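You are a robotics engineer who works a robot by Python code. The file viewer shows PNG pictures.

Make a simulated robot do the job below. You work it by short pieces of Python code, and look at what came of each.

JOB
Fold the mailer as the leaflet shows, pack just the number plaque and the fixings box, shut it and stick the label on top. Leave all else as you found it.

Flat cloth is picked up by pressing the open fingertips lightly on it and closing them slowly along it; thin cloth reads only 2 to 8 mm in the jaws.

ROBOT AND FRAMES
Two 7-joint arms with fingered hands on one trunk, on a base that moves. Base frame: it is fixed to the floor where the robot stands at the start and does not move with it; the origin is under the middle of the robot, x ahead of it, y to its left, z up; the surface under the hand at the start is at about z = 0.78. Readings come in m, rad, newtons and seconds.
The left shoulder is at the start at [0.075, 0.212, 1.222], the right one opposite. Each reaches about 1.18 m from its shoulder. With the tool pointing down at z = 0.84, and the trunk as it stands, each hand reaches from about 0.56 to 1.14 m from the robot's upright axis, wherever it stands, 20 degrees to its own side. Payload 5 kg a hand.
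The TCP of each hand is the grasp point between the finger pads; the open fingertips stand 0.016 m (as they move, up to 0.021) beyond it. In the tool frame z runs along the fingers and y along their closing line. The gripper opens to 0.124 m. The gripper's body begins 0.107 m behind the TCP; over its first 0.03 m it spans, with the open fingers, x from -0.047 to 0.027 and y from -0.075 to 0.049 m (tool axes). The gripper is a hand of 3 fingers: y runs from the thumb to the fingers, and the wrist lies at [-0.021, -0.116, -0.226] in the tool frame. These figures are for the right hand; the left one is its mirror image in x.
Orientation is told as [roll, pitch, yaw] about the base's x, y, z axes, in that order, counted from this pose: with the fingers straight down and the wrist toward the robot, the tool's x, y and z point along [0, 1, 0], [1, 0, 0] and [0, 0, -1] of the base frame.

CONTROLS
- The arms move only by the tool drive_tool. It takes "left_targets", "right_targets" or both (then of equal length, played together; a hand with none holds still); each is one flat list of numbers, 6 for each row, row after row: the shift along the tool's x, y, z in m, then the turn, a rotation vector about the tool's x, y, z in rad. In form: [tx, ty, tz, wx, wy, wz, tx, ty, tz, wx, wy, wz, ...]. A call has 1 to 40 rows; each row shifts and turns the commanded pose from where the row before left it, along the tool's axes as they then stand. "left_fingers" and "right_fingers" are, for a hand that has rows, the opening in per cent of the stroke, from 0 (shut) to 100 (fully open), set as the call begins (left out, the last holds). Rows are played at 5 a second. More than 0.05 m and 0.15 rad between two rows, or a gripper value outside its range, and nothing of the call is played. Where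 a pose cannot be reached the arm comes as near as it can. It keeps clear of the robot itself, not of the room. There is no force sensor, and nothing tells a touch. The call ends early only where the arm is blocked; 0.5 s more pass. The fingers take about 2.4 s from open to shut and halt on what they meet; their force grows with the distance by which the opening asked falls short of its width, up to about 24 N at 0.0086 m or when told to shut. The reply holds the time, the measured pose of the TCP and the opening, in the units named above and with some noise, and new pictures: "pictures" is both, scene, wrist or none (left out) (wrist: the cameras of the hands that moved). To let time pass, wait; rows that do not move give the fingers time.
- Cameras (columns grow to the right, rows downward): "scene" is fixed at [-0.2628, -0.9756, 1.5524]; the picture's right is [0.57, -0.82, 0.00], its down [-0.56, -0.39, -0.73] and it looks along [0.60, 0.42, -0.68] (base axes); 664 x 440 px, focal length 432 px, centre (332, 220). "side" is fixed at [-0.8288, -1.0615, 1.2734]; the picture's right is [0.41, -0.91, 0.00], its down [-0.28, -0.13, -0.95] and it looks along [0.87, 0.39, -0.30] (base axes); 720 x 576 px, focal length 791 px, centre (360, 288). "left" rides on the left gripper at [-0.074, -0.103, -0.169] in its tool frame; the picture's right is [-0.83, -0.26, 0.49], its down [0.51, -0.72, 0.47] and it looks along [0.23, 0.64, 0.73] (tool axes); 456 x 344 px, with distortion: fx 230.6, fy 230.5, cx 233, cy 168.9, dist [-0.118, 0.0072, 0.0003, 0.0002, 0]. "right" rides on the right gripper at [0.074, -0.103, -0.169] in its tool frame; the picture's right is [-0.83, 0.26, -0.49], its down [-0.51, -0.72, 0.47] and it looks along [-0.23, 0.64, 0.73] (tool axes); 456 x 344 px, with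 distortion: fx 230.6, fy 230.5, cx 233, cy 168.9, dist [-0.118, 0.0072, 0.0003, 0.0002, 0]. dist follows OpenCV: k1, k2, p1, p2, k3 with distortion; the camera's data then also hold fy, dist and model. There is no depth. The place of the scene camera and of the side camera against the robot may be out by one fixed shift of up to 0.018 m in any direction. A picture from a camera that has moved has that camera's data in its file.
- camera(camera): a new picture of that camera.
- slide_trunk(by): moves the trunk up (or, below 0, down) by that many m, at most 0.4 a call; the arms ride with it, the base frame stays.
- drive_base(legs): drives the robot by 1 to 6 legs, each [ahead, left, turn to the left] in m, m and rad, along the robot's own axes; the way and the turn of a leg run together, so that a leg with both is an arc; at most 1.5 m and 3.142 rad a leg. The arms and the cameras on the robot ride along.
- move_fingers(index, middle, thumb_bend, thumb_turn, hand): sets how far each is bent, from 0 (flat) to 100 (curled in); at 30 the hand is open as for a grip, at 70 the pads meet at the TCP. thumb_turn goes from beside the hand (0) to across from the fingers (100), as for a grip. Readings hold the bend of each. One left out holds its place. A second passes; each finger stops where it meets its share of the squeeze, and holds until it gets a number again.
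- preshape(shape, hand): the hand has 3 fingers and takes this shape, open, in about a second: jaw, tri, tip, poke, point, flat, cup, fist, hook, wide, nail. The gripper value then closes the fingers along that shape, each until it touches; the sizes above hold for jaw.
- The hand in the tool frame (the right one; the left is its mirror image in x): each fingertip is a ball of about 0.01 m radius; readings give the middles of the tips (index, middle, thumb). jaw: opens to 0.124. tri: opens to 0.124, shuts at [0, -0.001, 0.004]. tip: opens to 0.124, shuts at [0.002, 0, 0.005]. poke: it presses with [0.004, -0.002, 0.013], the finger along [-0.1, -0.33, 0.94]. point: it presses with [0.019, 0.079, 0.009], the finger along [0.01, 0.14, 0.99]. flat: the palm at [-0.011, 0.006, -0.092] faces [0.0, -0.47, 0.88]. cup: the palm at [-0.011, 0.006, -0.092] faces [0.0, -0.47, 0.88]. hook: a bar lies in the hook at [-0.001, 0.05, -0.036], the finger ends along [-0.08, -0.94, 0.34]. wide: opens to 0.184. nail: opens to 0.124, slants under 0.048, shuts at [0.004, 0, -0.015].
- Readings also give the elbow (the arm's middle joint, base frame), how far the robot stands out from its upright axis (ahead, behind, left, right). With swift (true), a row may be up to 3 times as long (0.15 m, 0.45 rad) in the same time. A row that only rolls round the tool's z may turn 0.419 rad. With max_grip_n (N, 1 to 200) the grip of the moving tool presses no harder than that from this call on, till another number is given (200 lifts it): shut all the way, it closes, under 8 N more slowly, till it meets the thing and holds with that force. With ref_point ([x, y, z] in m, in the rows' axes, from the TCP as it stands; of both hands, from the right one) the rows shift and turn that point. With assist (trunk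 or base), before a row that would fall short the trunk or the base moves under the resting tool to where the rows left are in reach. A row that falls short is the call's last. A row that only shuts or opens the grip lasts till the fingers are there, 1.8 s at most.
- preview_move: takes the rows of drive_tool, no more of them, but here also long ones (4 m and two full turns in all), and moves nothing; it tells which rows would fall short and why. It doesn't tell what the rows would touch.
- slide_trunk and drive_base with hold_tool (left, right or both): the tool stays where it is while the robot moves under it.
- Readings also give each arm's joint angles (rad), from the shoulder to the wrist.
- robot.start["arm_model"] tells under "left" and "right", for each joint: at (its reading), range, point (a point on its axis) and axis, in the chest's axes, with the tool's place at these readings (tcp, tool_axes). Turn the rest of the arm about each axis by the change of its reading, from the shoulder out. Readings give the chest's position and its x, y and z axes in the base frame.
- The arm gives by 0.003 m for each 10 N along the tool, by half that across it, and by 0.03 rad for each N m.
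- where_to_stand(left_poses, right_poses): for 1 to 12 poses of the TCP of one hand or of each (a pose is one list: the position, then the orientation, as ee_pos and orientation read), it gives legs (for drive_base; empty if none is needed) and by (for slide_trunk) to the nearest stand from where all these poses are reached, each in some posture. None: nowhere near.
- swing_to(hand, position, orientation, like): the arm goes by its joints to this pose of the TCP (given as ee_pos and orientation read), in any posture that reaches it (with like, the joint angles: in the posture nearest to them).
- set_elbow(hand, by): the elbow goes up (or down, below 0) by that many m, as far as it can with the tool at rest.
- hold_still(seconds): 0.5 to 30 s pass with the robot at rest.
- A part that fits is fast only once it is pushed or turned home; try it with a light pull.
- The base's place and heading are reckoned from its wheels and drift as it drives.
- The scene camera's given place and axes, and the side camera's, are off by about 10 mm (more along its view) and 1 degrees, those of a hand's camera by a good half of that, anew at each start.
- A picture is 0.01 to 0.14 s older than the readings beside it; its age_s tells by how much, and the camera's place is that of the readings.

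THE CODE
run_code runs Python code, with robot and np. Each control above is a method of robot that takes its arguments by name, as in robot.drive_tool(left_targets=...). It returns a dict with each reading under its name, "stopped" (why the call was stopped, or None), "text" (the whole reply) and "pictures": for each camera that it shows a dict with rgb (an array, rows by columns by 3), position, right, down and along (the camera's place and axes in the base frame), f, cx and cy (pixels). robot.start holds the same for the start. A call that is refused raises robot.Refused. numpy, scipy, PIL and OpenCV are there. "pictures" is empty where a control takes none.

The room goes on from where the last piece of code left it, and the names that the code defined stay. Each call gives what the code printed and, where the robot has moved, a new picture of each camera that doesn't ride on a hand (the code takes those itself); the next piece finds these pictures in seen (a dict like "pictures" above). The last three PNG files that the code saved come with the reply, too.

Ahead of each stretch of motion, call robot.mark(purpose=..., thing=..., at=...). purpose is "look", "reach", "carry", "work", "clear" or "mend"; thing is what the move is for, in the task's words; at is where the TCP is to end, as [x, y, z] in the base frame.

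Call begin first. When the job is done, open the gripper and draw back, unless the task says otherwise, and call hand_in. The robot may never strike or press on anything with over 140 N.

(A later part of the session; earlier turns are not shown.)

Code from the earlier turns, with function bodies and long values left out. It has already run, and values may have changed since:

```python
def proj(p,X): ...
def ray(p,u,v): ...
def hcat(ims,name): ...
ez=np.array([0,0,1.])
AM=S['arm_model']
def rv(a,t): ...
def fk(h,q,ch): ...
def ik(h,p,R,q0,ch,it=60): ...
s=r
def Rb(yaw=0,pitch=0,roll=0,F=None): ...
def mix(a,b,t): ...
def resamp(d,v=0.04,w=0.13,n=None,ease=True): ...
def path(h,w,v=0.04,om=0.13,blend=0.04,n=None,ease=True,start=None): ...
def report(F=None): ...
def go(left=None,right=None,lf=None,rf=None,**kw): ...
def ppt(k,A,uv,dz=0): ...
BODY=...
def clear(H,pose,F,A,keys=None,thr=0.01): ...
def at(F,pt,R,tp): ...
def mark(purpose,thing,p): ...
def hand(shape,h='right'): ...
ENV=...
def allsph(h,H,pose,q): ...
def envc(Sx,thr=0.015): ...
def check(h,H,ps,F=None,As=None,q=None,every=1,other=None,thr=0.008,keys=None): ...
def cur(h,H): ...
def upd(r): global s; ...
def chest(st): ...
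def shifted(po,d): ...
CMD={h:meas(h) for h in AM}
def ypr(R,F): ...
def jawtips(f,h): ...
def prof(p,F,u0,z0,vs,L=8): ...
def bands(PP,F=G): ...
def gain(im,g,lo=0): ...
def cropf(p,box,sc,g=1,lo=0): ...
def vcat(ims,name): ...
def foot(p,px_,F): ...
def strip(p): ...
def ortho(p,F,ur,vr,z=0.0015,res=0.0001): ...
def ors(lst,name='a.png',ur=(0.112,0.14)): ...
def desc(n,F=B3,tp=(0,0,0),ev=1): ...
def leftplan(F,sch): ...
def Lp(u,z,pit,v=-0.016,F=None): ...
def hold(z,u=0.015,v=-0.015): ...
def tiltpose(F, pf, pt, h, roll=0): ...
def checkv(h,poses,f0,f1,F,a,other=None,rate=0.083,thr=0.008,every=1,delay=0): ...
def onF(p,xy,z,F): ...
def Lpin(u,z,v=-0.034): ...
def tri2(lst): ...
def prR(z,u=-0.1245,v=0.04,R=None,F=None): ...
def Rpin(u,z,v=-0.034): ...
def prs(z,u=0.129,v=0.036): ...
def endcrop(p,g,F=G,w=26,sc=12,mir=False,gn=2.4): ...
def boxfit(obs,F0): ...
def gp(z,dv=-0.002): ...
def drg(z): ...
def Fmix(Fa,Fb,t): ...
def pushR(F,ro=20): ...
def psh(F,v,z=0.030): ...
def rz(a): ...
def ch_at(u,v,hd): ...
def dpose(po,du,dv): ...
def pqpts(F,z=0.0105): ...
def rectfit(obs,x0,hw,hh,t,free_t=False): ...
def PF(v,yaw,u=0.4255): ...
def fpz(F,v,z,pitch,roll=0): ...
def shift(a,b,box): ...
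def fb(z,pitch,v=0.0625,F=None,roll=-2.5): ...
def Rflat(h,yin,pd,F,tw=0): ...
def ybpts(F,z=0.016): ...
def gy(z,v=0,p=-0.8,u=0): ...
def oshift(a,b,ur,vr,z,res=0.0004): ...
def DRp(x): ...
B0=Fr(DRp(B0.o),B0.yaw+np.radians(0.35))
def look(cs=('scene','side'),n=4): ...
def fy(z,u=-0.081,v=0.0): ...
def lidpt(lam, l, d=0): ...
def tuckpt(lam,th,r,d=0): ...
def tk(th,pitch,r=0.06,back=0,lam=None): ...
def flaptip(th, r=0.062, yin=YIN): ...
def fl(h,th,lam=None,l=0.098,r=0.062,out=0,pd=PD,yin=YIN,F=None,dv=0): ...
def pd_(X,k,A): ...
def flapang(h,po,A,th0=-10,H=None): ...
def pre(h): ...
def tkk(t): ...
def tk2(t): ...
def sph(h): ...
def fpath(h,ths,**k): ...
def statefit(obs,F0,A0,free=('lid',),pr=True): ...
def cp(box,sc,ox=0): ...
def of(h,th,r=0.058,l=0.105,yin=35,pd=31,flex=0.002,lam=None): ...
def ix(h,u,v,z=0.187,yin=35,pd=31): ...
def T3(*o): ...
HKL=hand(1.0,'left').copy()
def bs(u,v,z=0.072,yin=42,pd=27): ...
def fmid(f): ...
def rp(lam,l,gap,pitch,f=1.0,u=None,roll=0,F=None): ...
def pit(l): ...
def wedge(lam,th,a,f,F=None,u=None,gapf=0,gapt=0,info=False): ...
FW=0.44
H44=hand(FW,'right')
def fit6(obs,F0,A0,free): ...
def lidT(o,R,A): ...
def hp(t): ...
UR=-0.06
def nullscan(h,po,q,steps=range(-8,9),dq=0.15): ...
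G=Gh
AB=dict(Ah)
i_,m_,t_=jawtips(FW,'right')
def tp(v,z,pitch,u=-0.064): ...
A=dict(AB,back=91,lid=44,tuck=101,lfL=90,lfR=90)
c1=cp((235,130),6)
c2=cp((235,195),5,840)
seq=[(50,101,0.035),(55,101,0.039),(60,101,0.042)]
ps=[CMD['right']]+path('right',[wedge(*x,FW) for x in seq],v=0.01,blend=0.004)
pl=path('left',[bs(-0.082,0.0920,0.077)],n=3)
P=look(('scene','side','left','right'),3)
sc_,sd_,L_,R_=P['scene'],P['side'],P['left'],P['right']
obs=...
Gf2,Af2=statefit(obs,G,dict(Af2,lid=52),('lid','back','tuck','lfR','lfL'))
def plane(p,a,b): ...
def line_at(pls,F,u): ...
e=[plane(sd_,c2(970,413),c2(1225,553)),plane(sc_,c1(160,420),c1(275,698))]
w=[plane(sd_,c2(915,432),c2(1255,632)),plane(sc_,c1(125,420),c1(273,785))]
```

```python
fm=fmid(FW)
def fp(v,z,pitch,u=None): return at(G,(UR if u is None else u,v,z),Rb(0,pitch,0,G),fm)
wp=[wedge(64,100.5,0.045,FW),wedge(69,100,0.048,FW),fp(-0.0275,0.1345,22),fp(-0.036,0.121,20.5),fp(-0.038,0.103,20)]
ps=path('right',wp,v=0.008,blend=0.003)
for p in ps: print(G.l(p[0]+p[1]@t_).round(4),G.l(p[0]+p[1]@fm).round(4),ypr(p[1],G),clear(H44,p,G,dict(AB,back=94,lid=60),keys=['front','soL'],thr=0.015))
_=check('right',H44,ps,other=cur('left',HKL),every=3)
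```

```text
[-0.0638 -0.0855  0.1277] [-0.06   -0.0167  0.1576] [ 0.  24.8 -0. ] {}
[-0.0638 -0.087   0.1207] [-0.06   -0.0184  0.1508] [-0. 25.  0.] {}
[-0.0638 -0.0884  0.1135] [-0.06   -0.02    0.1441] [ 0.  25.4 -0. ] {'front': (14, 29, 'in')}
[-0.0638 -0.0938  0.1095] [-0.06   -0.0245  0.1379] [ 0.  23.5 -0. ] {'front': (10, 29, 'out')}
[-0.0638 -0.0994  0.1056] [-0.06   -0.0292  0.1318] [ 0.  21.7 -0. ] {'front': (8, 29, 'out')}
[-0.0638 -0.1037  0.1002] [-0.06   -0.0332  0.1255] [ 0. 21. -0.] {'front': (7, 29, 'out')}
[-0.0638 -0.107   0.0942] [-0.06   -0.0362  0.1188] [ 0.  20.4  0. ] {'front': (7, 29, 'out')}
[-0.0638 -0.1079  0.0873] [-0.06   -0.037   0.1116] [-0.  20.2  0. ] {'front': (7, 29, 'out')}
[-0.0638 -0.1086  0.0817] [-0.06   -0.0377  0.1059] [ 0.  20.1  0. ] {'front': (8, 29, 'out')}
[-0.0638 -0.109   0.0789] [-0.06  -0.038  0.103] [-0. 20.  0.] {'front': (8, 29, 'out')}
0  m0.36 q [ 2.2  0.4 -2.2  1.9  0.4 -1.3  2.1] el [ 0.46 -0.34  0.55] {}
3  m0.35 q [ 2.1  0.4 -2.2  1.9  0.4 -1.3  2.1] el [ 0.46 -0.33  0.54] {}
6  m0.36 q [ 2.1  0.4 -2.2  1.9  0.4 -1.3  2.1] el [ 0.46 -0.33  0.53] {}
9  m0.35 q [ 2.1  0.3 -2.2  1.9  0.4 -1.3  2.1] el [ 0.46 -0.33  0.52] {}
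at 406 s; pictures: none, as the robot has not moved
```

```python
pl=[CMD['left']]*5+path('left',[bs(-0.084,0.103,0.077)],n=4)
mark('work','mailer lid',ps[-1][0])
go(right=ps,left=pl)
report(G)
P=look(('scene','side','left','right'),3)
hcat([cropf(P['scene'],(235,130,375,295),6,1.4),cropf(P['side'],(235,195,425,385),5,1.4)],'a.png')
hcat([cropf(P['left'],(100,130,456,344),2.5,1.6),cropf(P['right'],(60,130,420,344),2.5,1.6)],'b.png')
```

```text
left tcp [-0.084   0.0431  0.1173] err [ 1.2  1.3 -1.2] rot [0.003 0.003 0.   ] w 0.061 elbow [-0.18 -0.56  0.14] q [1.068, 0.229, -0.272, 1.189, 1.297, -1.148, 0.62]
   tips [[-0.0743, 0.1078, 0.1004], [-0.0824, 0.1038, 0.0761], [-0.123, 0.1311, 0.1535]] [32.0, 30.0, 34.0, 18.0]
right tcp [-0.0638 -0.0721  0.0949] err [-0.   2.4  0.1] rot [ 0.002 -0.006 -0.002] w 0.054 elbow [ 0.47 -0.33  0.51] q [2.049, 0.377, -2.161, 1.885, 0.396, -1.325, 2.072]
   tips [[-0.0719, -0.0364, 0.1028], [-0.0473, -0.0371, 0.1023], [-0.0637, -0.1064, 0.0779]] [53.0, 53.0, 53.0, 100.0]
at 408 s; pictures: scene, side, a.png, b.png
```

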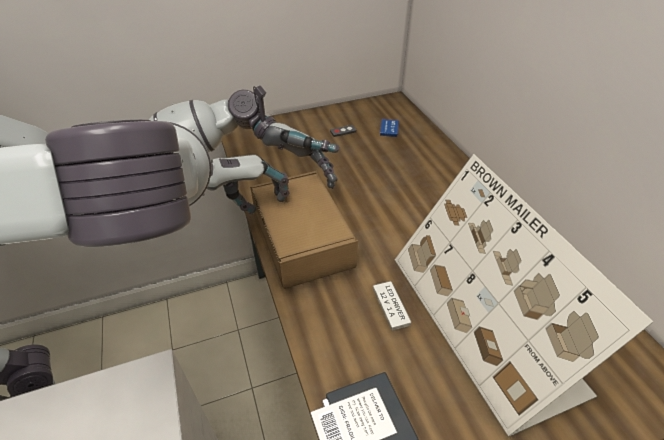

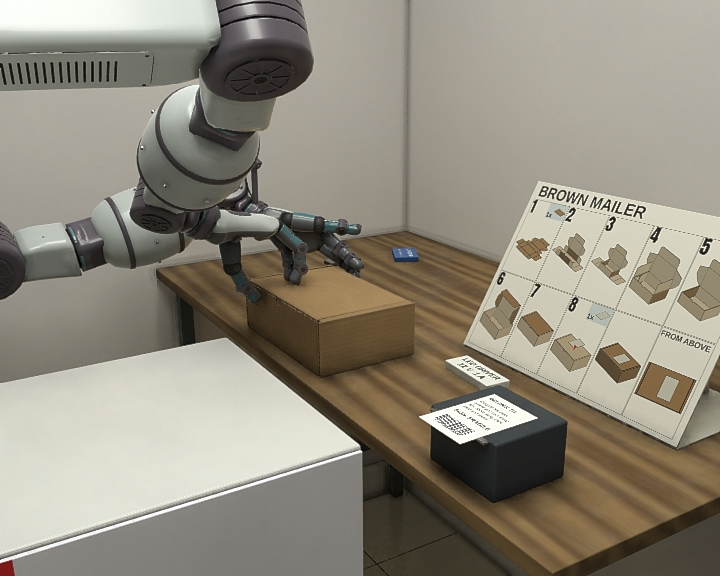

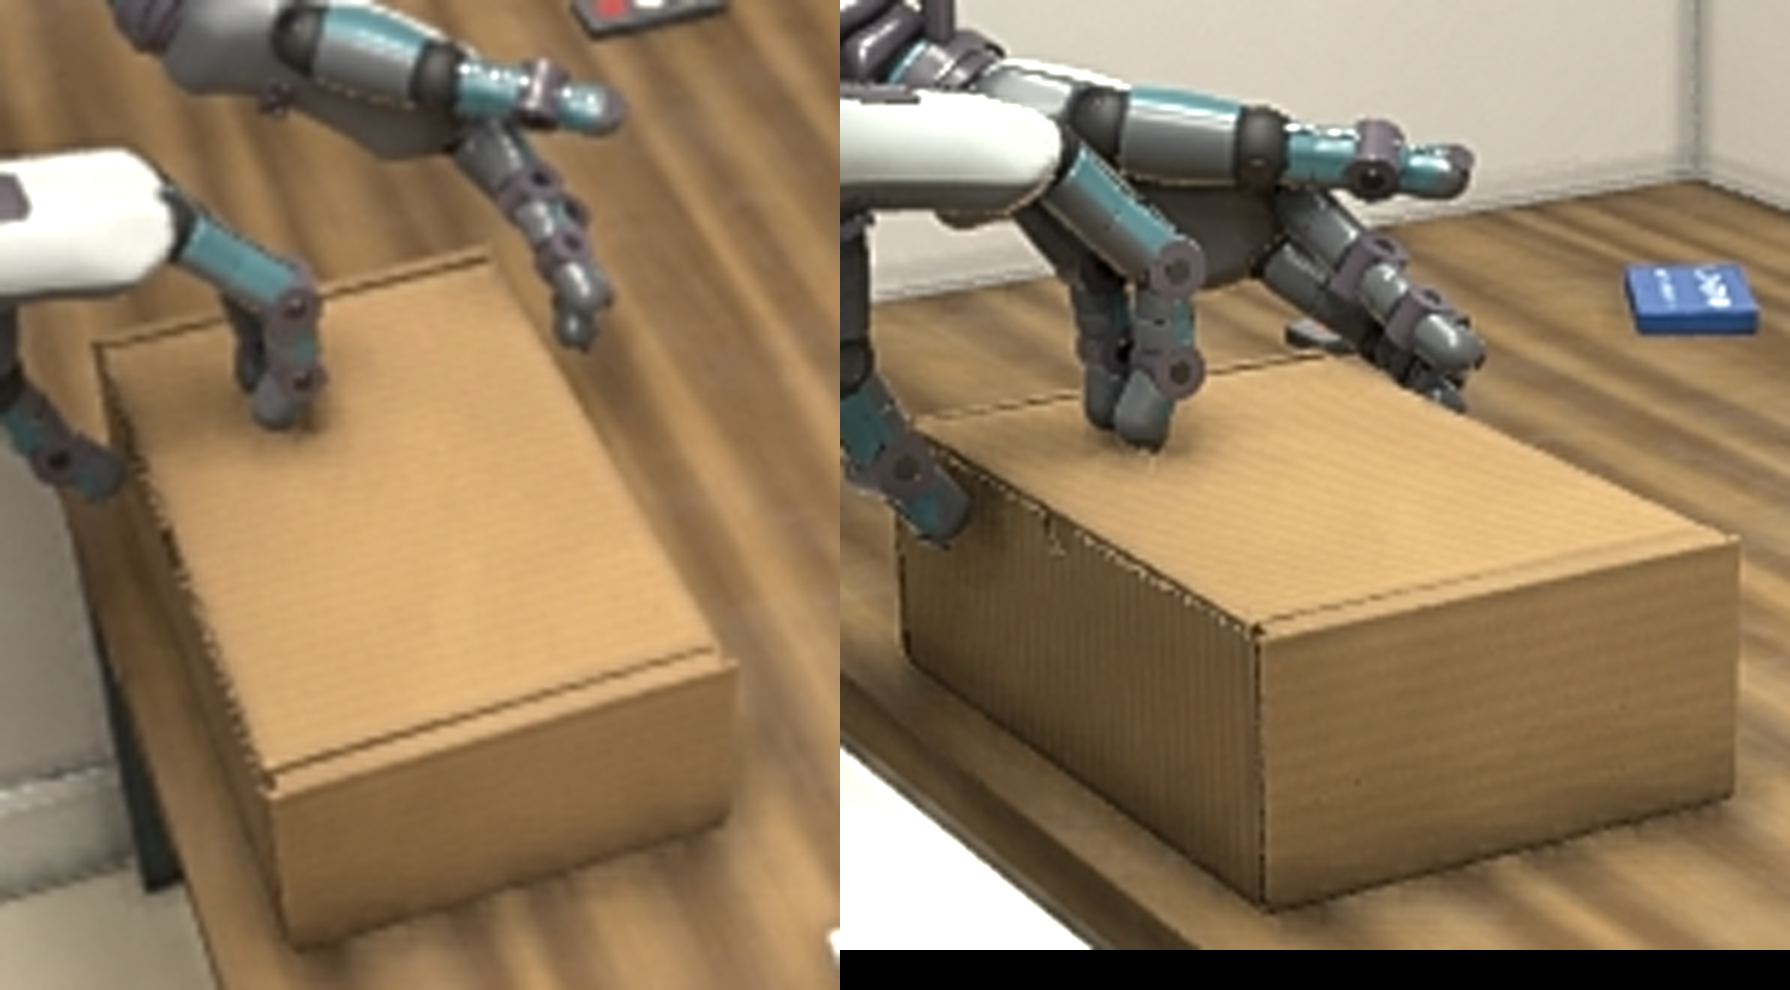

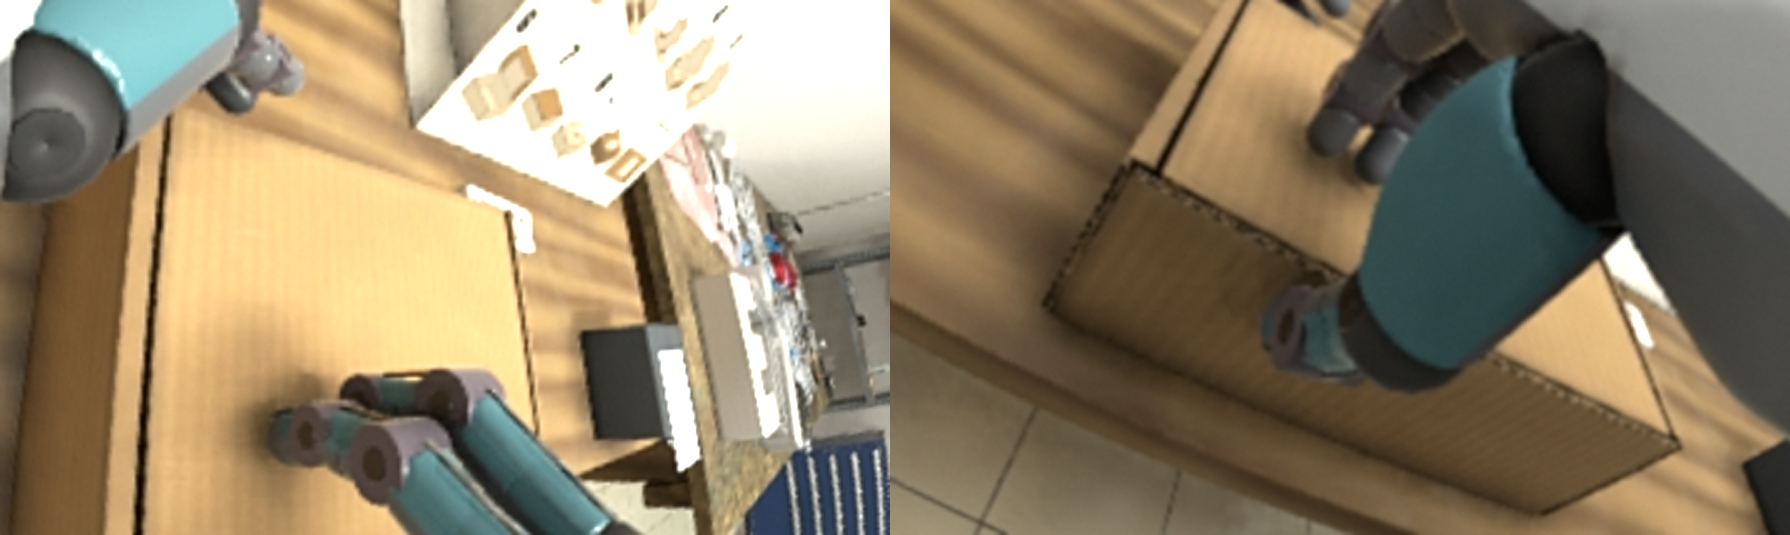

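```python
pp=fp(-0.038,0.097,20)
mark('work','mailer lid',pp[0])
go(right=path('right',[pp],n=3))
report(G)
P=look(('scene','side'),3)
hcat([cropf(P['scene'],(235,160,375,295),6,1.4),cropf(P['side'],(235,235,425,385),5,1.4)],'a.png')
```

```text
left tcp [-0.0843  0.0429  0.1171] err [ 0.8  1.1 -1.4] rot [0.003 0.003 0.   ] w 0.061 elbow [-0.18 -0.56  0.14] q [1.066, 0.229, -0.272, 1.187, 1.297, -1.148, 0.62]
   tips [[-0.0747, 0.1076, 0.1002], [-0.0828, 0.1036, 0.0759], [-0.1233, 0.1309, 0.1533]] [32.0, 30.0, 34.0, 18.0]
right tcp [-0.065  -0.0724  0.0896] err [-1.2  2.   0.8] rot [ 0.004 -0.004 -0.001] w 0.0536 elbow [ 0.47 -0.33  0.5 ] q [2.039, 0.375, -2.161, 1.881, 0.384, -1.326, 2.075]
   tips [[-0.0731, -0.0368, 0.0976], [-0.0485, -0.0374, 0.097], [-0.0649, -0.1067, 0.0725]] [53.0, 53.0, 53.0, 100.0]
at 409 s; pictures: scene, side, a.png
```

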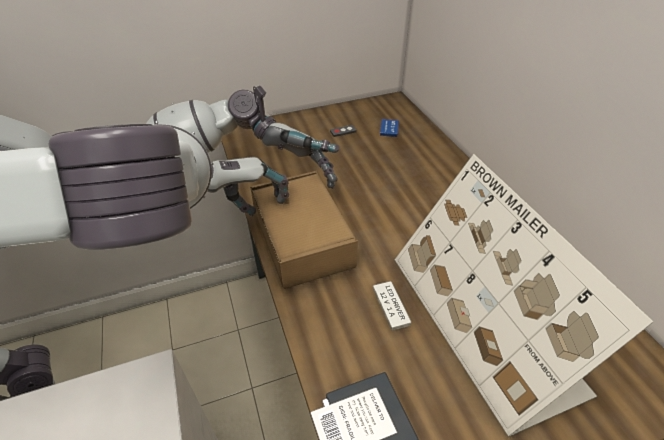

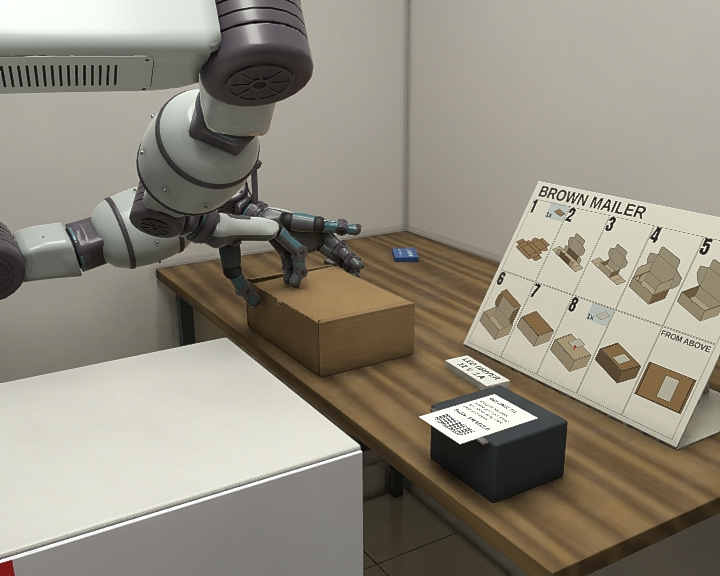

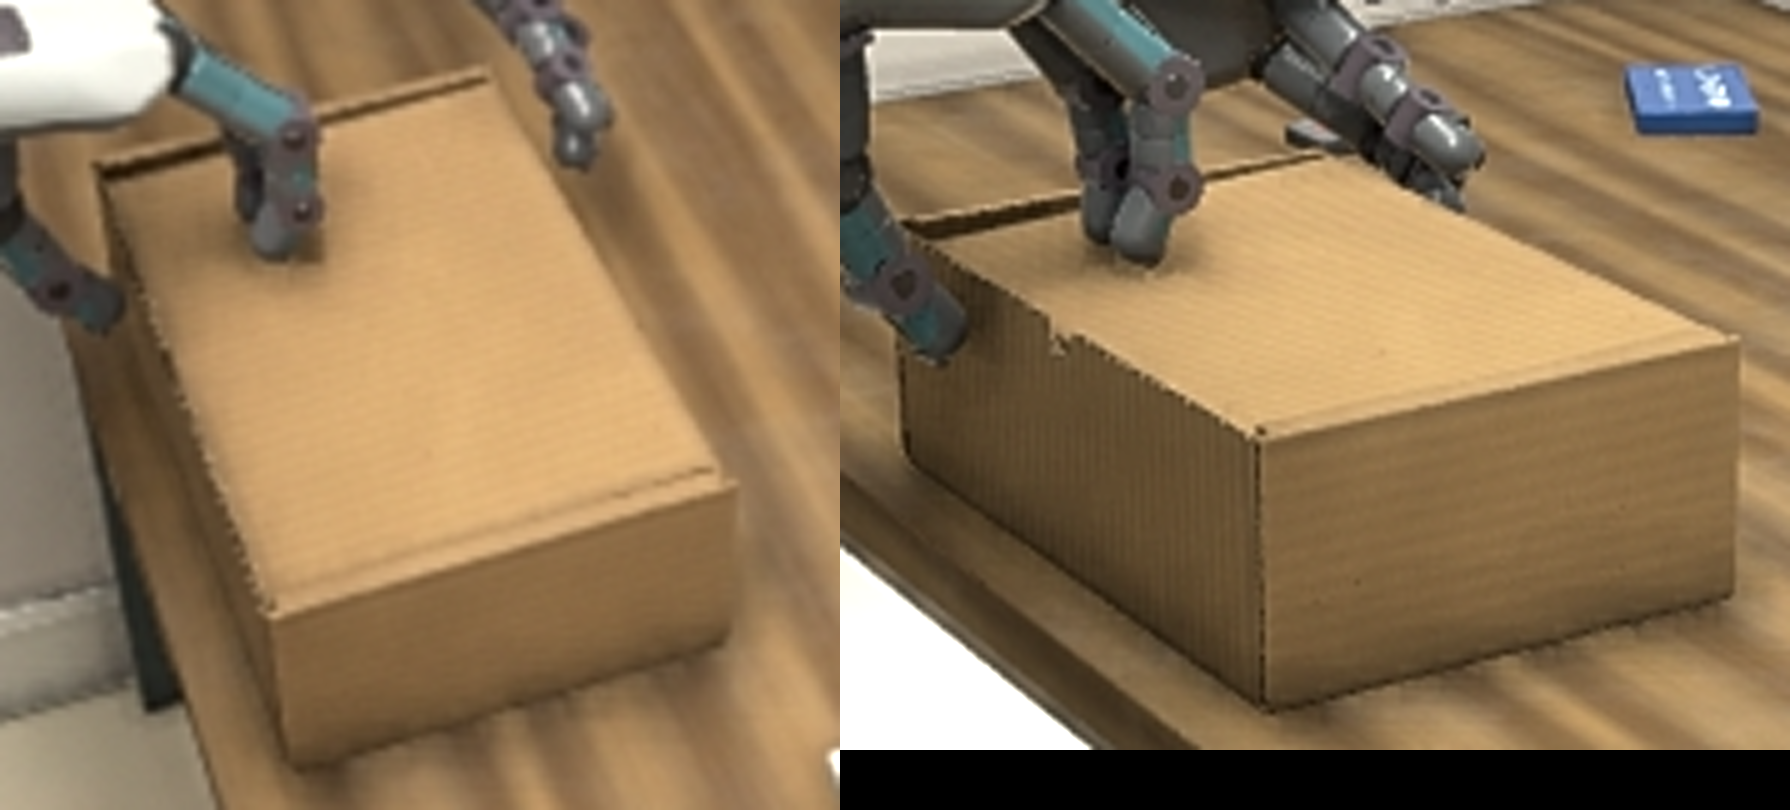

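```python
upd(robot.hold_still(seconds=12))
pu=fp(-0.039,0.118,20)
mark('clear','mailer lid',pu[0])
go(right=path('right',[pu],n=5))
report(G)
P=look(('scene','side'),3)
hcat([cropf(P['scene'],(235,160,375,295),6,1.4),cropf(P['side'],(235,235,425,385),5,1.4)],'a.png')
```

```text
left tcp [-0.0846  0.0431  0.1173] err [ 0.6  1.3 -1.2] rot [0.003 0.003 0.   ] w 0.061 elbow [-0.18 -0.56  0.14] q [1.068, 0.229, -0.272, 1.189, 1.297, -1.148, 0.621]
   tips [[-0.0749, 0.1078, 0.1004], [-0.083, 0.1038, 0.0761], [-0.1236, 0.1311, 0.1535]] [32.0, 30.0, 34.0, 18.0]
right tcp [-0.0628 -0.0734  0.1085] err [ 1.   2.  -1.3] rot [-0.    -0.004 -0.   ] w 0.0544 elbow [ 0.47 -0.34  0.51] q [2.068, 0.389, -2.15, 1.904, 0.414, -1.328, 2.059]
   tips [[-0.0709, -0.0378, 0.1163], [-0.0484, -0.0369, 0.1178], [-0.0627, -0.1078, 0.0915]] [53.0, 53.0, 53.0, 100.0]
at 422 s; pictures: scene, side, a.png
```

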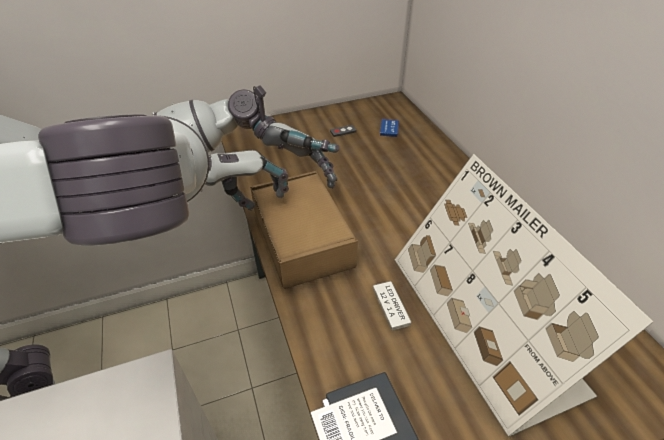

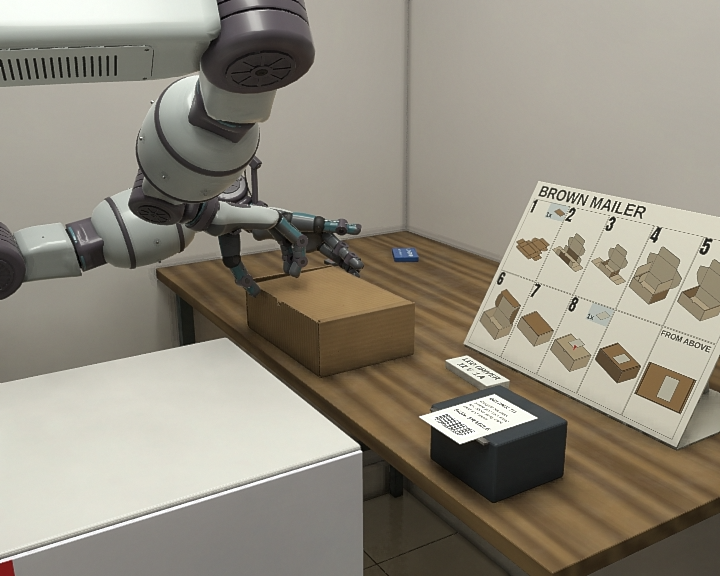

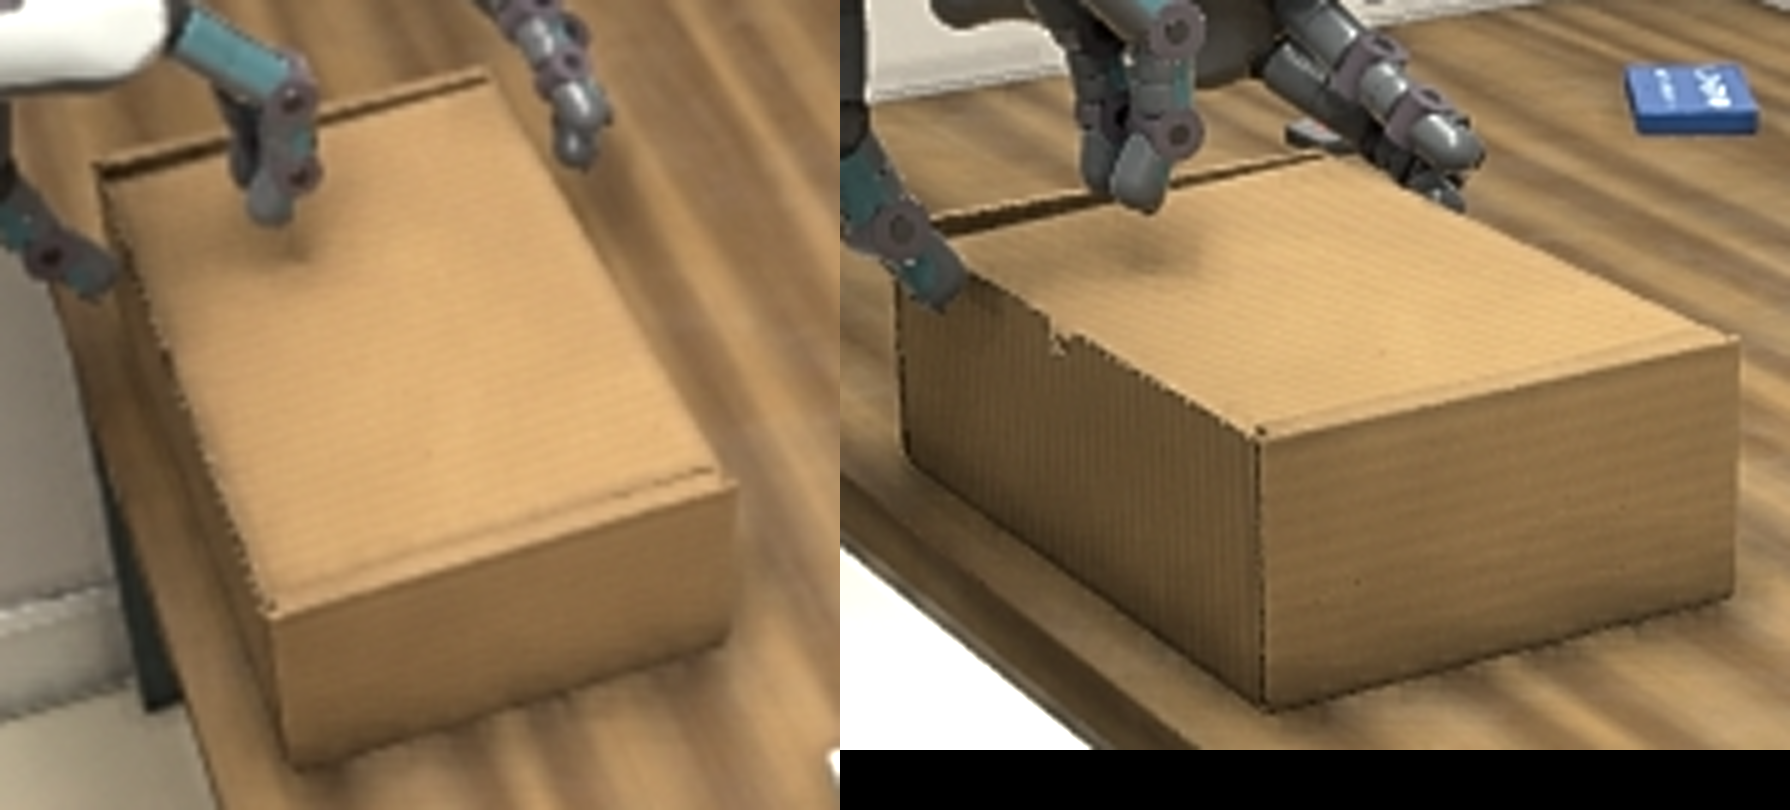

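```python
P=look(('scene','side'),10)
hcat([cropf(P['scene'],(295,360,435,440),6.5,1.0),cropf(P['side'],(405,375,580,515),5.2,1.0)],'a.png')
hcat([cropf(P['scene'],(430,270,560,430),6,1.1),cropf(P['side'],(540,285,710,440),6,1.1)],'b.png')
```

```text
at 422 s; pictures: a.png, b.png
```

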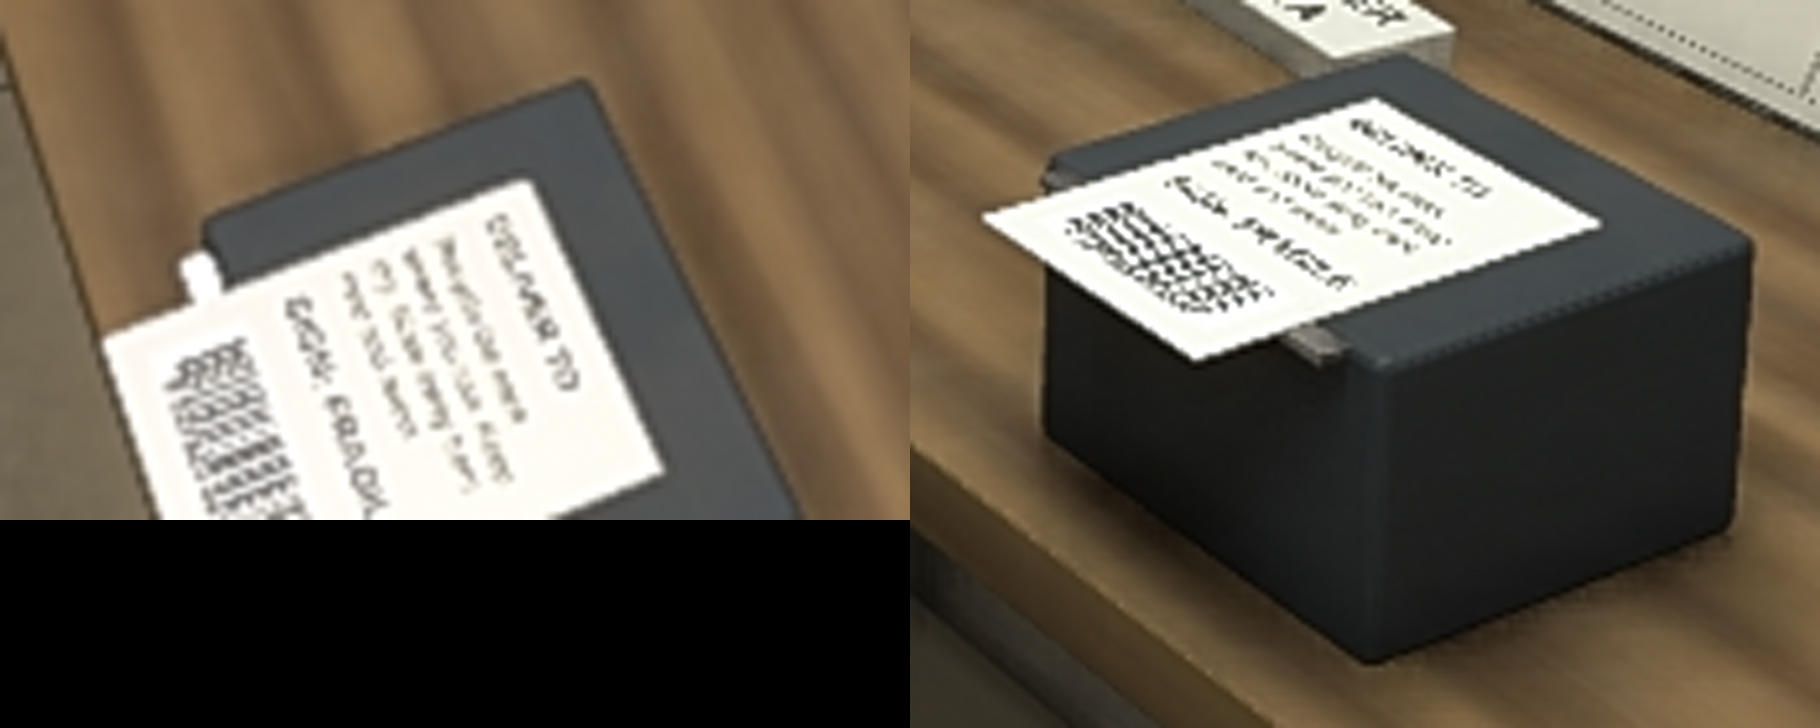

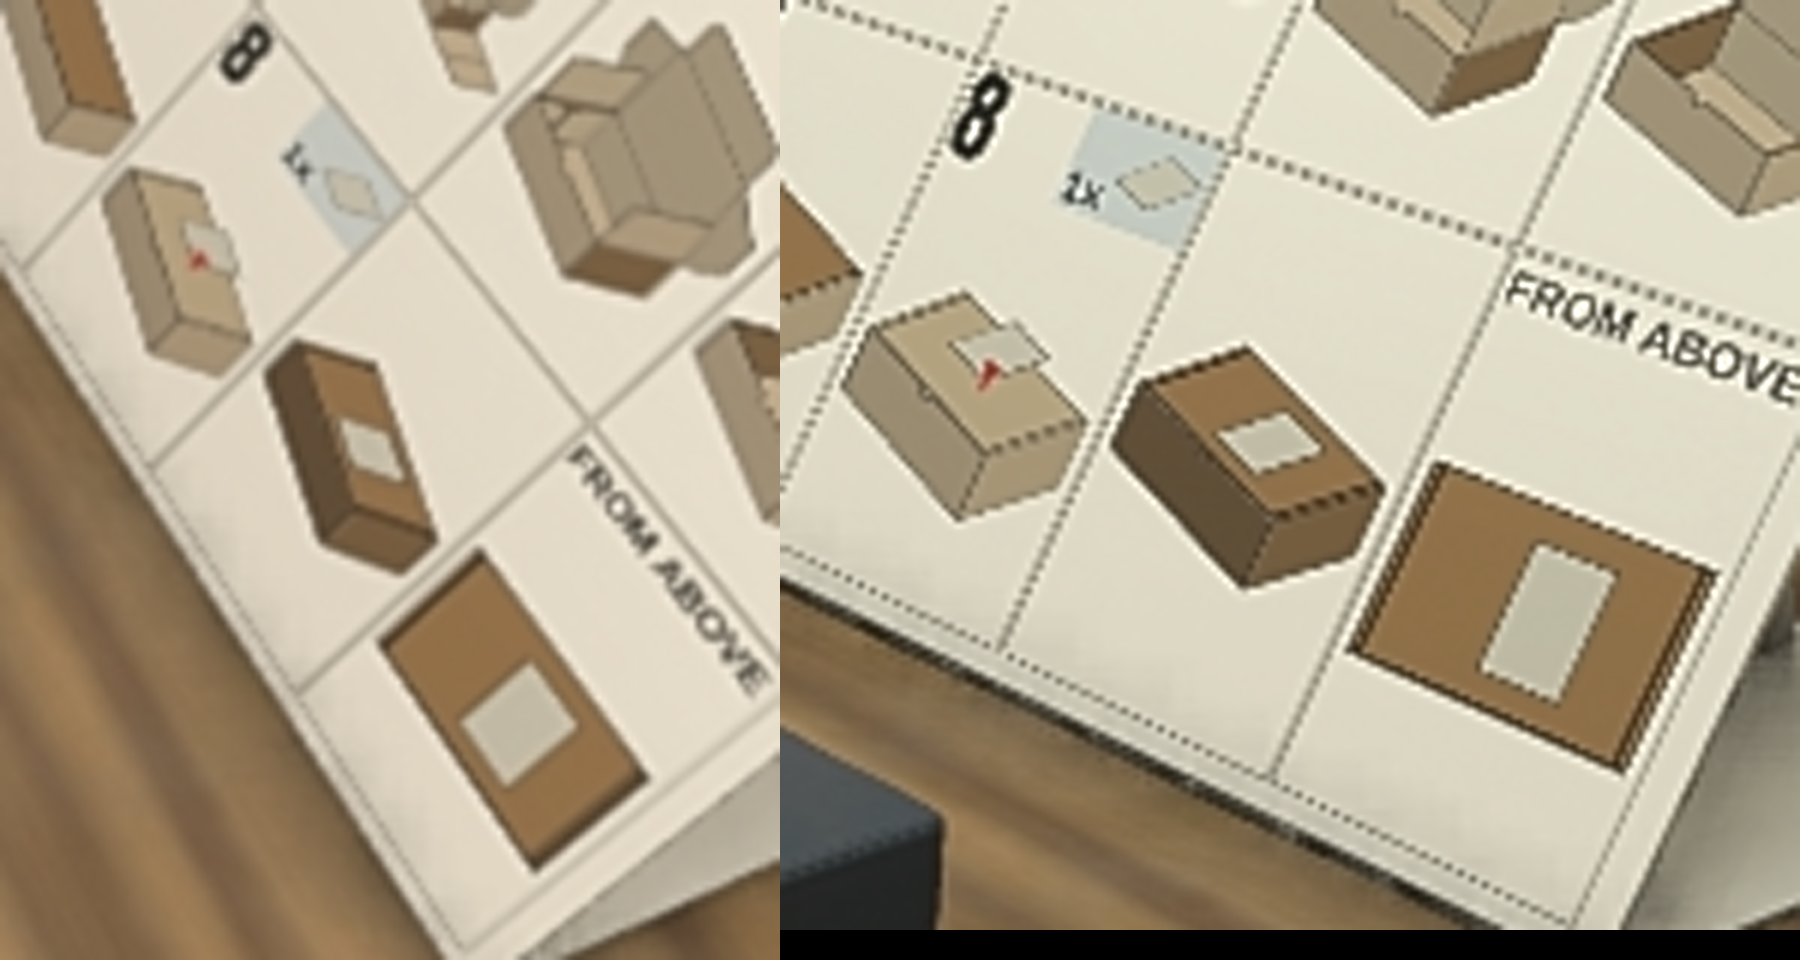

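```python
sc_,sd_=P['scene'],P['side']
a1=cp((295,360),6.5); a2=cp((405,375),5.2,910)
def TB(*o): return B0.l(G.w(T3(*o))).round(4)
for n,x,y in [('FL',(102,340),(980,217)),('BL',(531,178),(1376,96)),('BR',(666,471),(1603,225)),('barL',(190,258),(1048,178)),('dFL',(205,218),(1050,160)),('dBL',(588,78),(1407,55))]:
    X=TB((sc_,a1(*x)),(sd_,a2(*y))); print(n,X,(proj(sc_,B0.w(X))-a1(*x)).round(1),(proj(sd_,B0.w(X))-a2(*y)).round(1))
for z in (0.070,0.073):
  print(z)
  for n,y in [('FL',(980,217)),('BL',(1376,96)),('BR',(1603,225)),('FR',(1197,362)),('barR',(1322,358)),('dFR',(1385,368)),('dBR',(1752,238))]: print(n,onF(sd_,a2(*y),z,B0))
print('foot',onF(sd_,a2(1372,665),0,B0),onF(sd_,a2(1043,432),0,B0),onF(sd_,a2(1733,532),0,B0))
import cv2
for bx,lb in [([(1440,462),(1716,575),(1622,773),(1348,651)],[(1540,541),(1617,574),(1558,703),(1481,669)]),([(481,549),(650,778),(536,872),(379,642)],[(531,661),(577,723),(507,788),(461,723)])]:
    H_=cv2.getPerspectiveTransform(np.float32(bx),np.float32([(-0.136,0.0895),(0.136,0.0895),(0.136,-0.0895),(-0.136,-0.0895)]))
    q_=cv2.perspectiveTransform(np.float32([lb]),H_)[0]; print(q_.round(4),q_.mean(0))
print(s['text'])
```

```text
FL [ 0.5747 -0.1958  0.0773] [-0.2 -0.1] [0.3 0.1]
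BL [ 0.5741 -0.0804  0.078 ] [-0.3 -0.1] [0.4 0.1]
BR [ 0.6503 -0.0796  0.0767] [-0.3 -0.1] [0.4 0.1]
barL [ 0.5621 -0.1683  0.0746] [-0.1 -0. ] [ 0. -0.]
dFL [ 0.5533 -0.1612  0.0736] [-0.1 -0. ] [0.1 0. ]
dBL [ 0.5534 -0.0537  0.0743] [0. 0.] [-0.1 -0. ]
0.07
FL [ 0.5625 -0.1876  0.07  ]
BL [ 0.5607 -0.0693  0.07  ]
BR [ 0.6403 -0.0703  0.07  ]
FR [ 0.6419 -0.1873  0.07  ]
barR [ 0.6546 -0.1638  0.07  ]
dFR [ 0.6649 -0.1553  0.07  ]
dBR [ 0.6627 -0.0464  0.07  ]
0.073
FL [ 0.5673 -0.191   0.073 ]
BL [ 0.5655 -0.0736  0.073 ]
BR [ 0.6446 -0.0746  0.073 ]
FR [ 0.6462 -0.1908  0.073 ]
barR [ 0.6588 -0.1674  0.073 ]
dFR [ 0.6691 -0.159   0.073 ]
dBR [ 0.6668 -0.0509  0.073 ]
foot [ 0.6676 -0.1571  0.    ] [ 0.5497 -0.1589  0.    ] [ 0.6691 -0.0519  0.    ]
[[-0.0196  0.0598]
 [ 0.0564  0.059 ]
 [ 0.0586 -0.0583]
 [-0.0174 -0.0582]] [0.01951748 0.0005805 ]
[[-0.0187  0.0569]
 [ 0.0548  0.0578]
 [ 0.0587 -0.0598]
 [-0.0181 -0.0609]] [ 0.01918234 -0.00147401]
clock: 422.3
left_ee_pos: [0.3612, -0.4267, 0.8973]
left_orientation: [-1.266, 0.365, -0.58]
left_gripper_width: 0.061
left_shape: fingers
left_bend: [32.0, 30.0, 34.0, 18.0]
left_fingertips: [[-0.0096, 0.0666, 0.0059], [0.0159, 0.0714, 0.0055], [-0.0498, 0.0686, -0.0582]]
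left_joint angles: [1.068, 0.229, -0.272, 1.189, 1.297, -1.148, 0.621]
left_elbow: [0.0429, 0.0574, 0.9219]
right_ee_pos: [0.251, -0.383, 0.8885]
right_orientation: [-0.004, -0.349, -0.561]
right_gripper_width: 0.0544
right_shape: jaw
right_bend: [53.0, 53.0, 53.0, 100.0]
right_fingertips: [[0.0081, 0.0362, 0.0048], [-0.0144, 0.0375, 0.0038], [-0.0001, -0.0381, 0.0042]]
right_joint angles: [2.068, 0.389, -2.15, 1.904, 0.414, -1.328, 2.059]
right_elbow: [-0.1318, -0.6113, 1.2912]
right joints allow a turn about the tool's z of: [1.396, -6.283]
trunk travel left (down, up): [-0.467, 0.096]
robot x, y, heading: [-0.4302, -0.0515, -0.461]
stands out: [0.982, 0.26, 0.393, 0.452]
chest position: [-0.39, -0.0762, 1.2819]
chest axes: [[0.818, -0.4081, -0.4055], [0.4464, 0.8948, 0.0], [0.3628, -0.181, 0.9141]]
at 422 s; pictures: none, as the robot has not moved
```

```python
print(BODY)
RZ=rv([0,0,1],np.pi)
def Rfl(yaw,tilt,F=B0): return Rb(yaw,90-tilt,0,F)@RZ
ch=chest(s); rg=np.array(AM['right']['range'])
rng=np.random.default_rng(0)
def sols(h,po,n=60):
    rg=np.array(AM[h]['range']); out=[]
    for i in range(n):
        q,e=ik(h,*po,rng.uniform(rg[:,0]*0.8,rg[:,1]*0.8),ch)
        if e<5e-4: out.append(q)
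    return out
for nm,po in [('pick',(B0.w((0.616,-0.187,0.076)),Rfl(0,20))),('place',(G.w((0.019,-0.046,0.131)),Rfl(0,22,G)))]:
    print(nm)
    S_=sols('right',po)
    S_.sort(key=lambda q:(np.sign(q[5]),q[2]))
    for q in S_[::2]:
        m=np.minimum(q-rg[:,0],rg[:,1]-q).min()
        if m>0.15: print(q.round(2),'m%.2f'%m,'el',B0.l(fk('right',q,ch)[2][3]).round(2),envc(allsph('right',hand(0.3),po,q)))
```

```text
[[np.float64(-0.021), np.float64(0.03), np.float64(-0.1), np.float64(0.016)], [np.float64(-0.021), np.float64(0.013333333333333334), np.float64(-0.11000000000000001), np.float64(0.017333333333333333)], [np.float64(-0.021), np.float64(-0.0033333333333333322), np.float64(-0.12000000000000001), np.float64(0.018666666666666665)], [np.float64(-0.021), np.float64(-0.02), np.float64(-0.13), np.float64(0.02)], [np.float64(-0.021), np.float64(-0.030000000000000002), np.float64(-0.1366666666666667), np.float64(0.023333333333333334)], [np.float64(-0.021), np.float64(-0.04), np.float64(-0.14333333333333334), np.float64(0.026666666666666665)], [-0.021, -0.05, -0.15, 0.03], [np.float64(0.008), np.float64(0.025), np.float64(-0.097), np.float64(0.016)], [np.float64(0.007000000000000001), np.float64(0.010000000000000004), np.float64(-0.10633333333333334), np.float64(0.017333333333333333)], [np.float64(0.006), np.float64(-0.0049999999999999975), np.float64(-0.11566666666666667), np.float64(0.018666666666666665)], [np.float64(0.005), np.float64(-0.02), np.float64(-0.125), np.float64(0.02)], [np.float64(0.0016666666666666674), np.float64(-0.028333333333333335), np.float64(-0.13), np.float64(0.021666666666666667)], [np.float64(-0.0016666666666666661), np.float64(-0.03666666666666667), np.float64(-0.135), np.float64(0.023333333333333334)], [-0.005, -0.045, -0.14, 0.025], [-0.021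, -0.07, -0.165, 0.042], [-0.021, -0.09, -0.19, 0.042], [-0.021, -0.116, -0.2255, 0.062], [0.074, -0.103, -0.169, 0.018], [0.04, -0.09, -0.172, 0.008]]
pick
[ 1.34  1.47 -1.42  2.03  0.73 -0.79 -2.08] m0.48 el [ 0.84 -0.68  0.45] {'disp': (-8, 9)}
[ 1.13  1.47 -1.2   2.03  0.74 -0.8  -2.11] m0.48 el [ 0.84 -0.68  0.44] {'disp': (-8, 9)}
[ 0.6   0.05  0.61  2.03  0.2  -1.69  2.72] m0.28 el [ 0.41 -0.69  0.03] {'disp': (-8, 9), 'cab': (-80, 51)}
[ 0.63 -0.01  0.65  2.03  0.15 -1.7   2.65] m0.31 el [ 0.38 -0.67  0.03] {'disp': (-8, 9), 'cab': (-80, 51)}
[ 0.78 -0.17  0.82  2.03 -0.   -1.72  2.42] m0.24 el [ 0.3  -0.62  0.06] {'disp': (-8, 9), 'cab': (-80, 51)}
[ 2.21 -0.13  2.36  2.03 -0.75 -1.02  0.97] m0.20 el [ 0.28 -0.34  0.58] {'disp': (-8, 9)}
[ 1.3   1.47 -1.38  2.03 -2.41  0.79  1.05] m0.46 el [ 0.84 -0.68  0.45] {'disp': (-8, 9)}
[ 0.49  1.38 -0.47  2.03 -2.39  0.89  0.9 ] m0.47 el [ 0.84 -0.71  0.39] {'disp': (-8, 9)}
[ 0.34  1.3  -0.27  2.03 -2.39  0.96  0.81] m0.47 el [ 0.83 -0.72  0.35] {'disp': (-8, 9)}
[ 0.3   0.71  0.2   2.03 -2.53  1.37  0.28] m0.33 el [ 0.69 -0.77  0.13] {'disp': (-8, 9), 'cab': (-90, 54)}
[ 0.39  0.45  0.34  2.03 -2.66  1.52  0.03] m0.21 el [ 0.59 -0.76  0.07] {'disp': (-8, 9), 'cab': (-90, 54)}
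place
[ 2.22  0.43 -2.24  1.88  0.96 -1.01 -1.31] m0.32 el [ 0.49 -0.35  0.57] {}
[ 2.07  0.51 -2.05  1.88  0.91 -1.14 -1.42] m0.51 el [ 0.53 -0.35  0.51] {}
[ 1.59  0.59 -1.45  1.88  0.69 -1.47 -1.74] m0.54 el [ 0.56 -0.39  0.33] {}
[ 1.34  0.53 -1.15  1.88  0.55 -1.6  -1.93] m0.40 el [ 0.55 -0.43  0.25] {'cab': (-14, 54)}
[ 1.06  0.35 -0.77  1.88  0.29 -1.74 -2.24] m0.27 el [ 0.48 -0.49  0.14] {'cab': (-90, 54)}
[ 1.04  0.32 -0.73  1.88  0.26 -1.75 -2.28] m0.26 el [ 0.47 -0.5   0.13] {'cab': (-90, 54)}
[ 0.82 -0.02 -0.37  1.88 -0.12 -1.78 -2.72] m0.23 el [ 0.33 -0.59  0.07] {}
[ 2.13  0.48 -2.12  1.88 -2.21  1.1   1.76] m0.44 el [ 0.52 -0.35  0.54] {}
[ 1.68  0.59 -1.56  1.88 -2.4   1.41  1.46] m0.46 el [ 0.56 -0.38  0.37] {}
[ 1.35  0.53 -1.15  1.88 -2.59  1.6   1.21] m0.27 el [ 0.55 -0.43  0.25] {'cab': (-13, 54)}
at 422 s; pictures: none, as the robot has not moved
```

```python
print(ENV)
ch=chest(s); q0=np.array(s['right_joint angles'])
Rp=Rfl(0,20)
grip=B0.w((0.6155,-0.187,0.0745))
pre=(grip-Rp[:,2]*0.055,Rp)
qp,e=ik('right',*pre,np.array([1.8,1.2,-1.95,2.05,0.75,-0.7,-2.0]),ch); print(qp.round(2),e,B0.l(fk('right',qp,ch)[2][3]).round(2))
def sm(t): t=np.clip(t,0,1); return t*t*(3-2*t)
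from scipy.interpolate import CubicSpline
P0=B0.l(CMD['right'][0]); P3=B0.l(pre[0])
cs_=CubicSpline([0,0.18,0.5,0.82,1],[P0,P0+[0.02,-0.025,0.07],[0.33,-0.215,0.205],[0.585,-0.25,0.15],P3])
dn=[]
Rf0=fk('right',q0,ch)[1]; Rf1=fk('right',qp,ch)[1]
for t in np.linspace(0,1,81):
    w=np.clip((t-0.04)/0.9,0,1); w=0.5*w+0.5*sm(w)
    R=fk('right',q0+(qp-q0)*w,ch)[1]
    R=R@mix((P0,Rf0.T@CMD['right'][1]),(P0,Rf1.T@Rp),w)[1]
    dn.append((B0.w(cs_(t)),R))
psR=resamp(dn,0.045,0.145)
print(len(psR))
AC=dict(AB,back=93,lid=88.5,tuck=90,lfL=90,lfR=88)
RL=Rb(-55,20,0,G)
rdy=at(G,(-0.075,0.04,0.165),RL,(0,0,0))
pl0=CMD['left']
psL=[pl0]*3+path('left',[shifted(pl0,G.u*-0.012+G.v*0.012+ez*0.04),shifted(mix(pl0,rdy,0.4),G.u*-0.02+ez*0.035),rdy],v=0.02,om=0.09,blend=0.03)
print(len(psL))
psL2=psL+[psL[-1]]*(len(psR)-len(psL))
qsL=check('left',HKL,psL,G,AC,every=2)
qsL=qsL+[qsL[-1]]*(len(psR)-len(qsL))
oth=[allsph('left',HKL,p,q) for p,q in zip(psL2,qsL)]
qsR=check('right',H44,psR,G,AC,other=oth,every=2)
```

```text
{'table': ([-0.47, -0.189, -0.03], [0.79, 0.5, 0.0]), 'led': ([0.33, 0.015, 0], [0.44, 0.065, 0.022]), 'plaque': ([0.35, -0.2, 0], [0.351, -0.199, 0.001]), 'disp': ([0.553, -0.19, 0], [0.672, -0.045, 0.073]), 'cab': ([0.44, -1.0, -0.78], [0.75, -0.377, 0.172]), 'wallL': ([-0.6, -2, -1], [-0.475, 1, 2]), 'wallB': ([-1, 0.505, -1], [2, 0.6, 2]), 'remote': ([-0.295, 0.15, 0], [-0.26, 0.235, 0.012]), 'blue': ([-0.29, 0.29, 0], [-0.19, 0.385, 0.018])}
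[ 1.84  1.57 -1.95  2.16  0.68 -0.79 -2.02] 1.2735979303271242e-05 [ 0.85 -0.71  0.48]
25
25
0  m0.63 q [ 1.1  0.2 -0.3  1.2  1.3 -1.2  0.6] el [-0.18 -0.56  0.14] {'back': (6, 9, 'out')}
2  m0.63 q [ 1.1  0.2 -0.3  1.2  1.3 -1.2  0.6] el [-0.18 -0.56  0.14] {'back': (6, 9, 'out')}
4  m0.65 q [ 1.1  0.2 -0.3  1.2  1.3 -1.2  0.6] el [-0.19 -0.55  0.15] {}
6  m0.66 q [ 1.1  0.3 -0.3  1.2  1.3 -1.2  0.5] el [-0.19 -0.54  0.17] {}
8  m0.67 q [ 1.2  0.3 -0.3  1.2  1.3 -1.2  0.4] el [-0.2  -0.54  0.17] {}
10  m0.68 q [ 1.2  0.3 -0.3  1.2  1.3 -1.2  0.2] el [-0.21 -0.53  0.18] {}
12  m0.69 q [ 1.2  0.3 -0.4  1.2  1.3 -1.2  0.1] el [-0.21 -0.53  0.18] {}
14  m0.70 q [ 1.2  0.3 -0.4  1.3  1.3 -1.2 -0. ] el [-0.21 -0.53  0.19] {}
16  m0.71 q [ 1.2  0.3 -0.4  1.3  1.3 -1.2 -0.2] el [-0.21 -0.53  0.19] {}
18  m0.71 q [ 1.2  0.3 -0.4  1.3  1.2 -1.2 -0.3] el [-0.22 -0.53  0.19] {}
20  m0.72 q [ 1.2  0.3 -0.5  1.3  1.2 -1.2 -0.4] el [-0.22 -0.53  0.19] {}
22  m0.73 q [ 1.2  0.3 -0.5  1.4  1.2 -1.1 -0.5] el [-0.22 -0.53  0.19] {}
24  m0.73 q [ 1.2  0.3 -0.5  1.4  1.2 -1.1 -0.6] el [-0.22 -0.53  0.19] {}
0  m0.44 q [ 2.1  0.4 -2.1  1.9  0.5 -1.4  2. ] el [ 0.47 -0.34  0.53] {}
2  m0.40 q [ 2.2  0.4 -2.2  2.   0.6 -1.3  1.8] el [ 0.47 -0.34  0.59] {}
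4  m0.34 q [ 2.3  0.4 -2.2  2.   0.8 -1.2  1.5] el [ 0.48 -0.36  0.63] {}
6  m0.27 q [ 2.4  0.4 -2.3  2.1  0.8 -1.2  1.2] el [ 0.5  -0.37  0.67] {}
8  m0.17 q [ 2.5  0.5 -2.4  2.1  0.9 -1.1  0.9] el [ 0.52 -0.39  0.7 ] {}
10  m0.05 q [ 2.6  0.5 -2.5  2.2  0.9 -1.   0.7] el [ 0.55 -0.41  0.72] {}
12  m0.00 q [ 2.6  0.6 -2.6  2.2  0.8 -1.   0.3] el [ 0.6  -0.44  0.71] {}
14  m0.00 q [ 2.6  0.8 -2.6  2.3  0.8 -1.  -0.1] el [ 0.68 -0.47  0.66] {}
16  m0.00 q [ 2.6  1.1 -2.6  2.3  0.8 -1.  -0.6] el [ 0.76 -0.53  0.61] {}
18  m0.00 q [ 2.6  1.3 -2.6  2.3  0.8 -1.  -1.1] el [ 0.81 -0.61  0.55] {}
20  m0.00 q [ 2.6  1.5 -2.6  2.3  0.8 -1.  -1.6] el [ 0.84 -0.69  0.49] {'cab': (13, 38)}
22  m0.00 q [ 2.6  1.6 -2.6  2.2  0.8 -0.9 -2. ] el [ 0.85 -0.74  0.46] {'cab': (-1, 32)}
24  m0.00 q [ 2.5  1.6 -2.6  2.2  0.7 -0.8 -2. ] el [ 0.85 -0.72  0.47] {'cab': (-8, 35)}
at 422 s; pictures: none, as the robot has not moved
```

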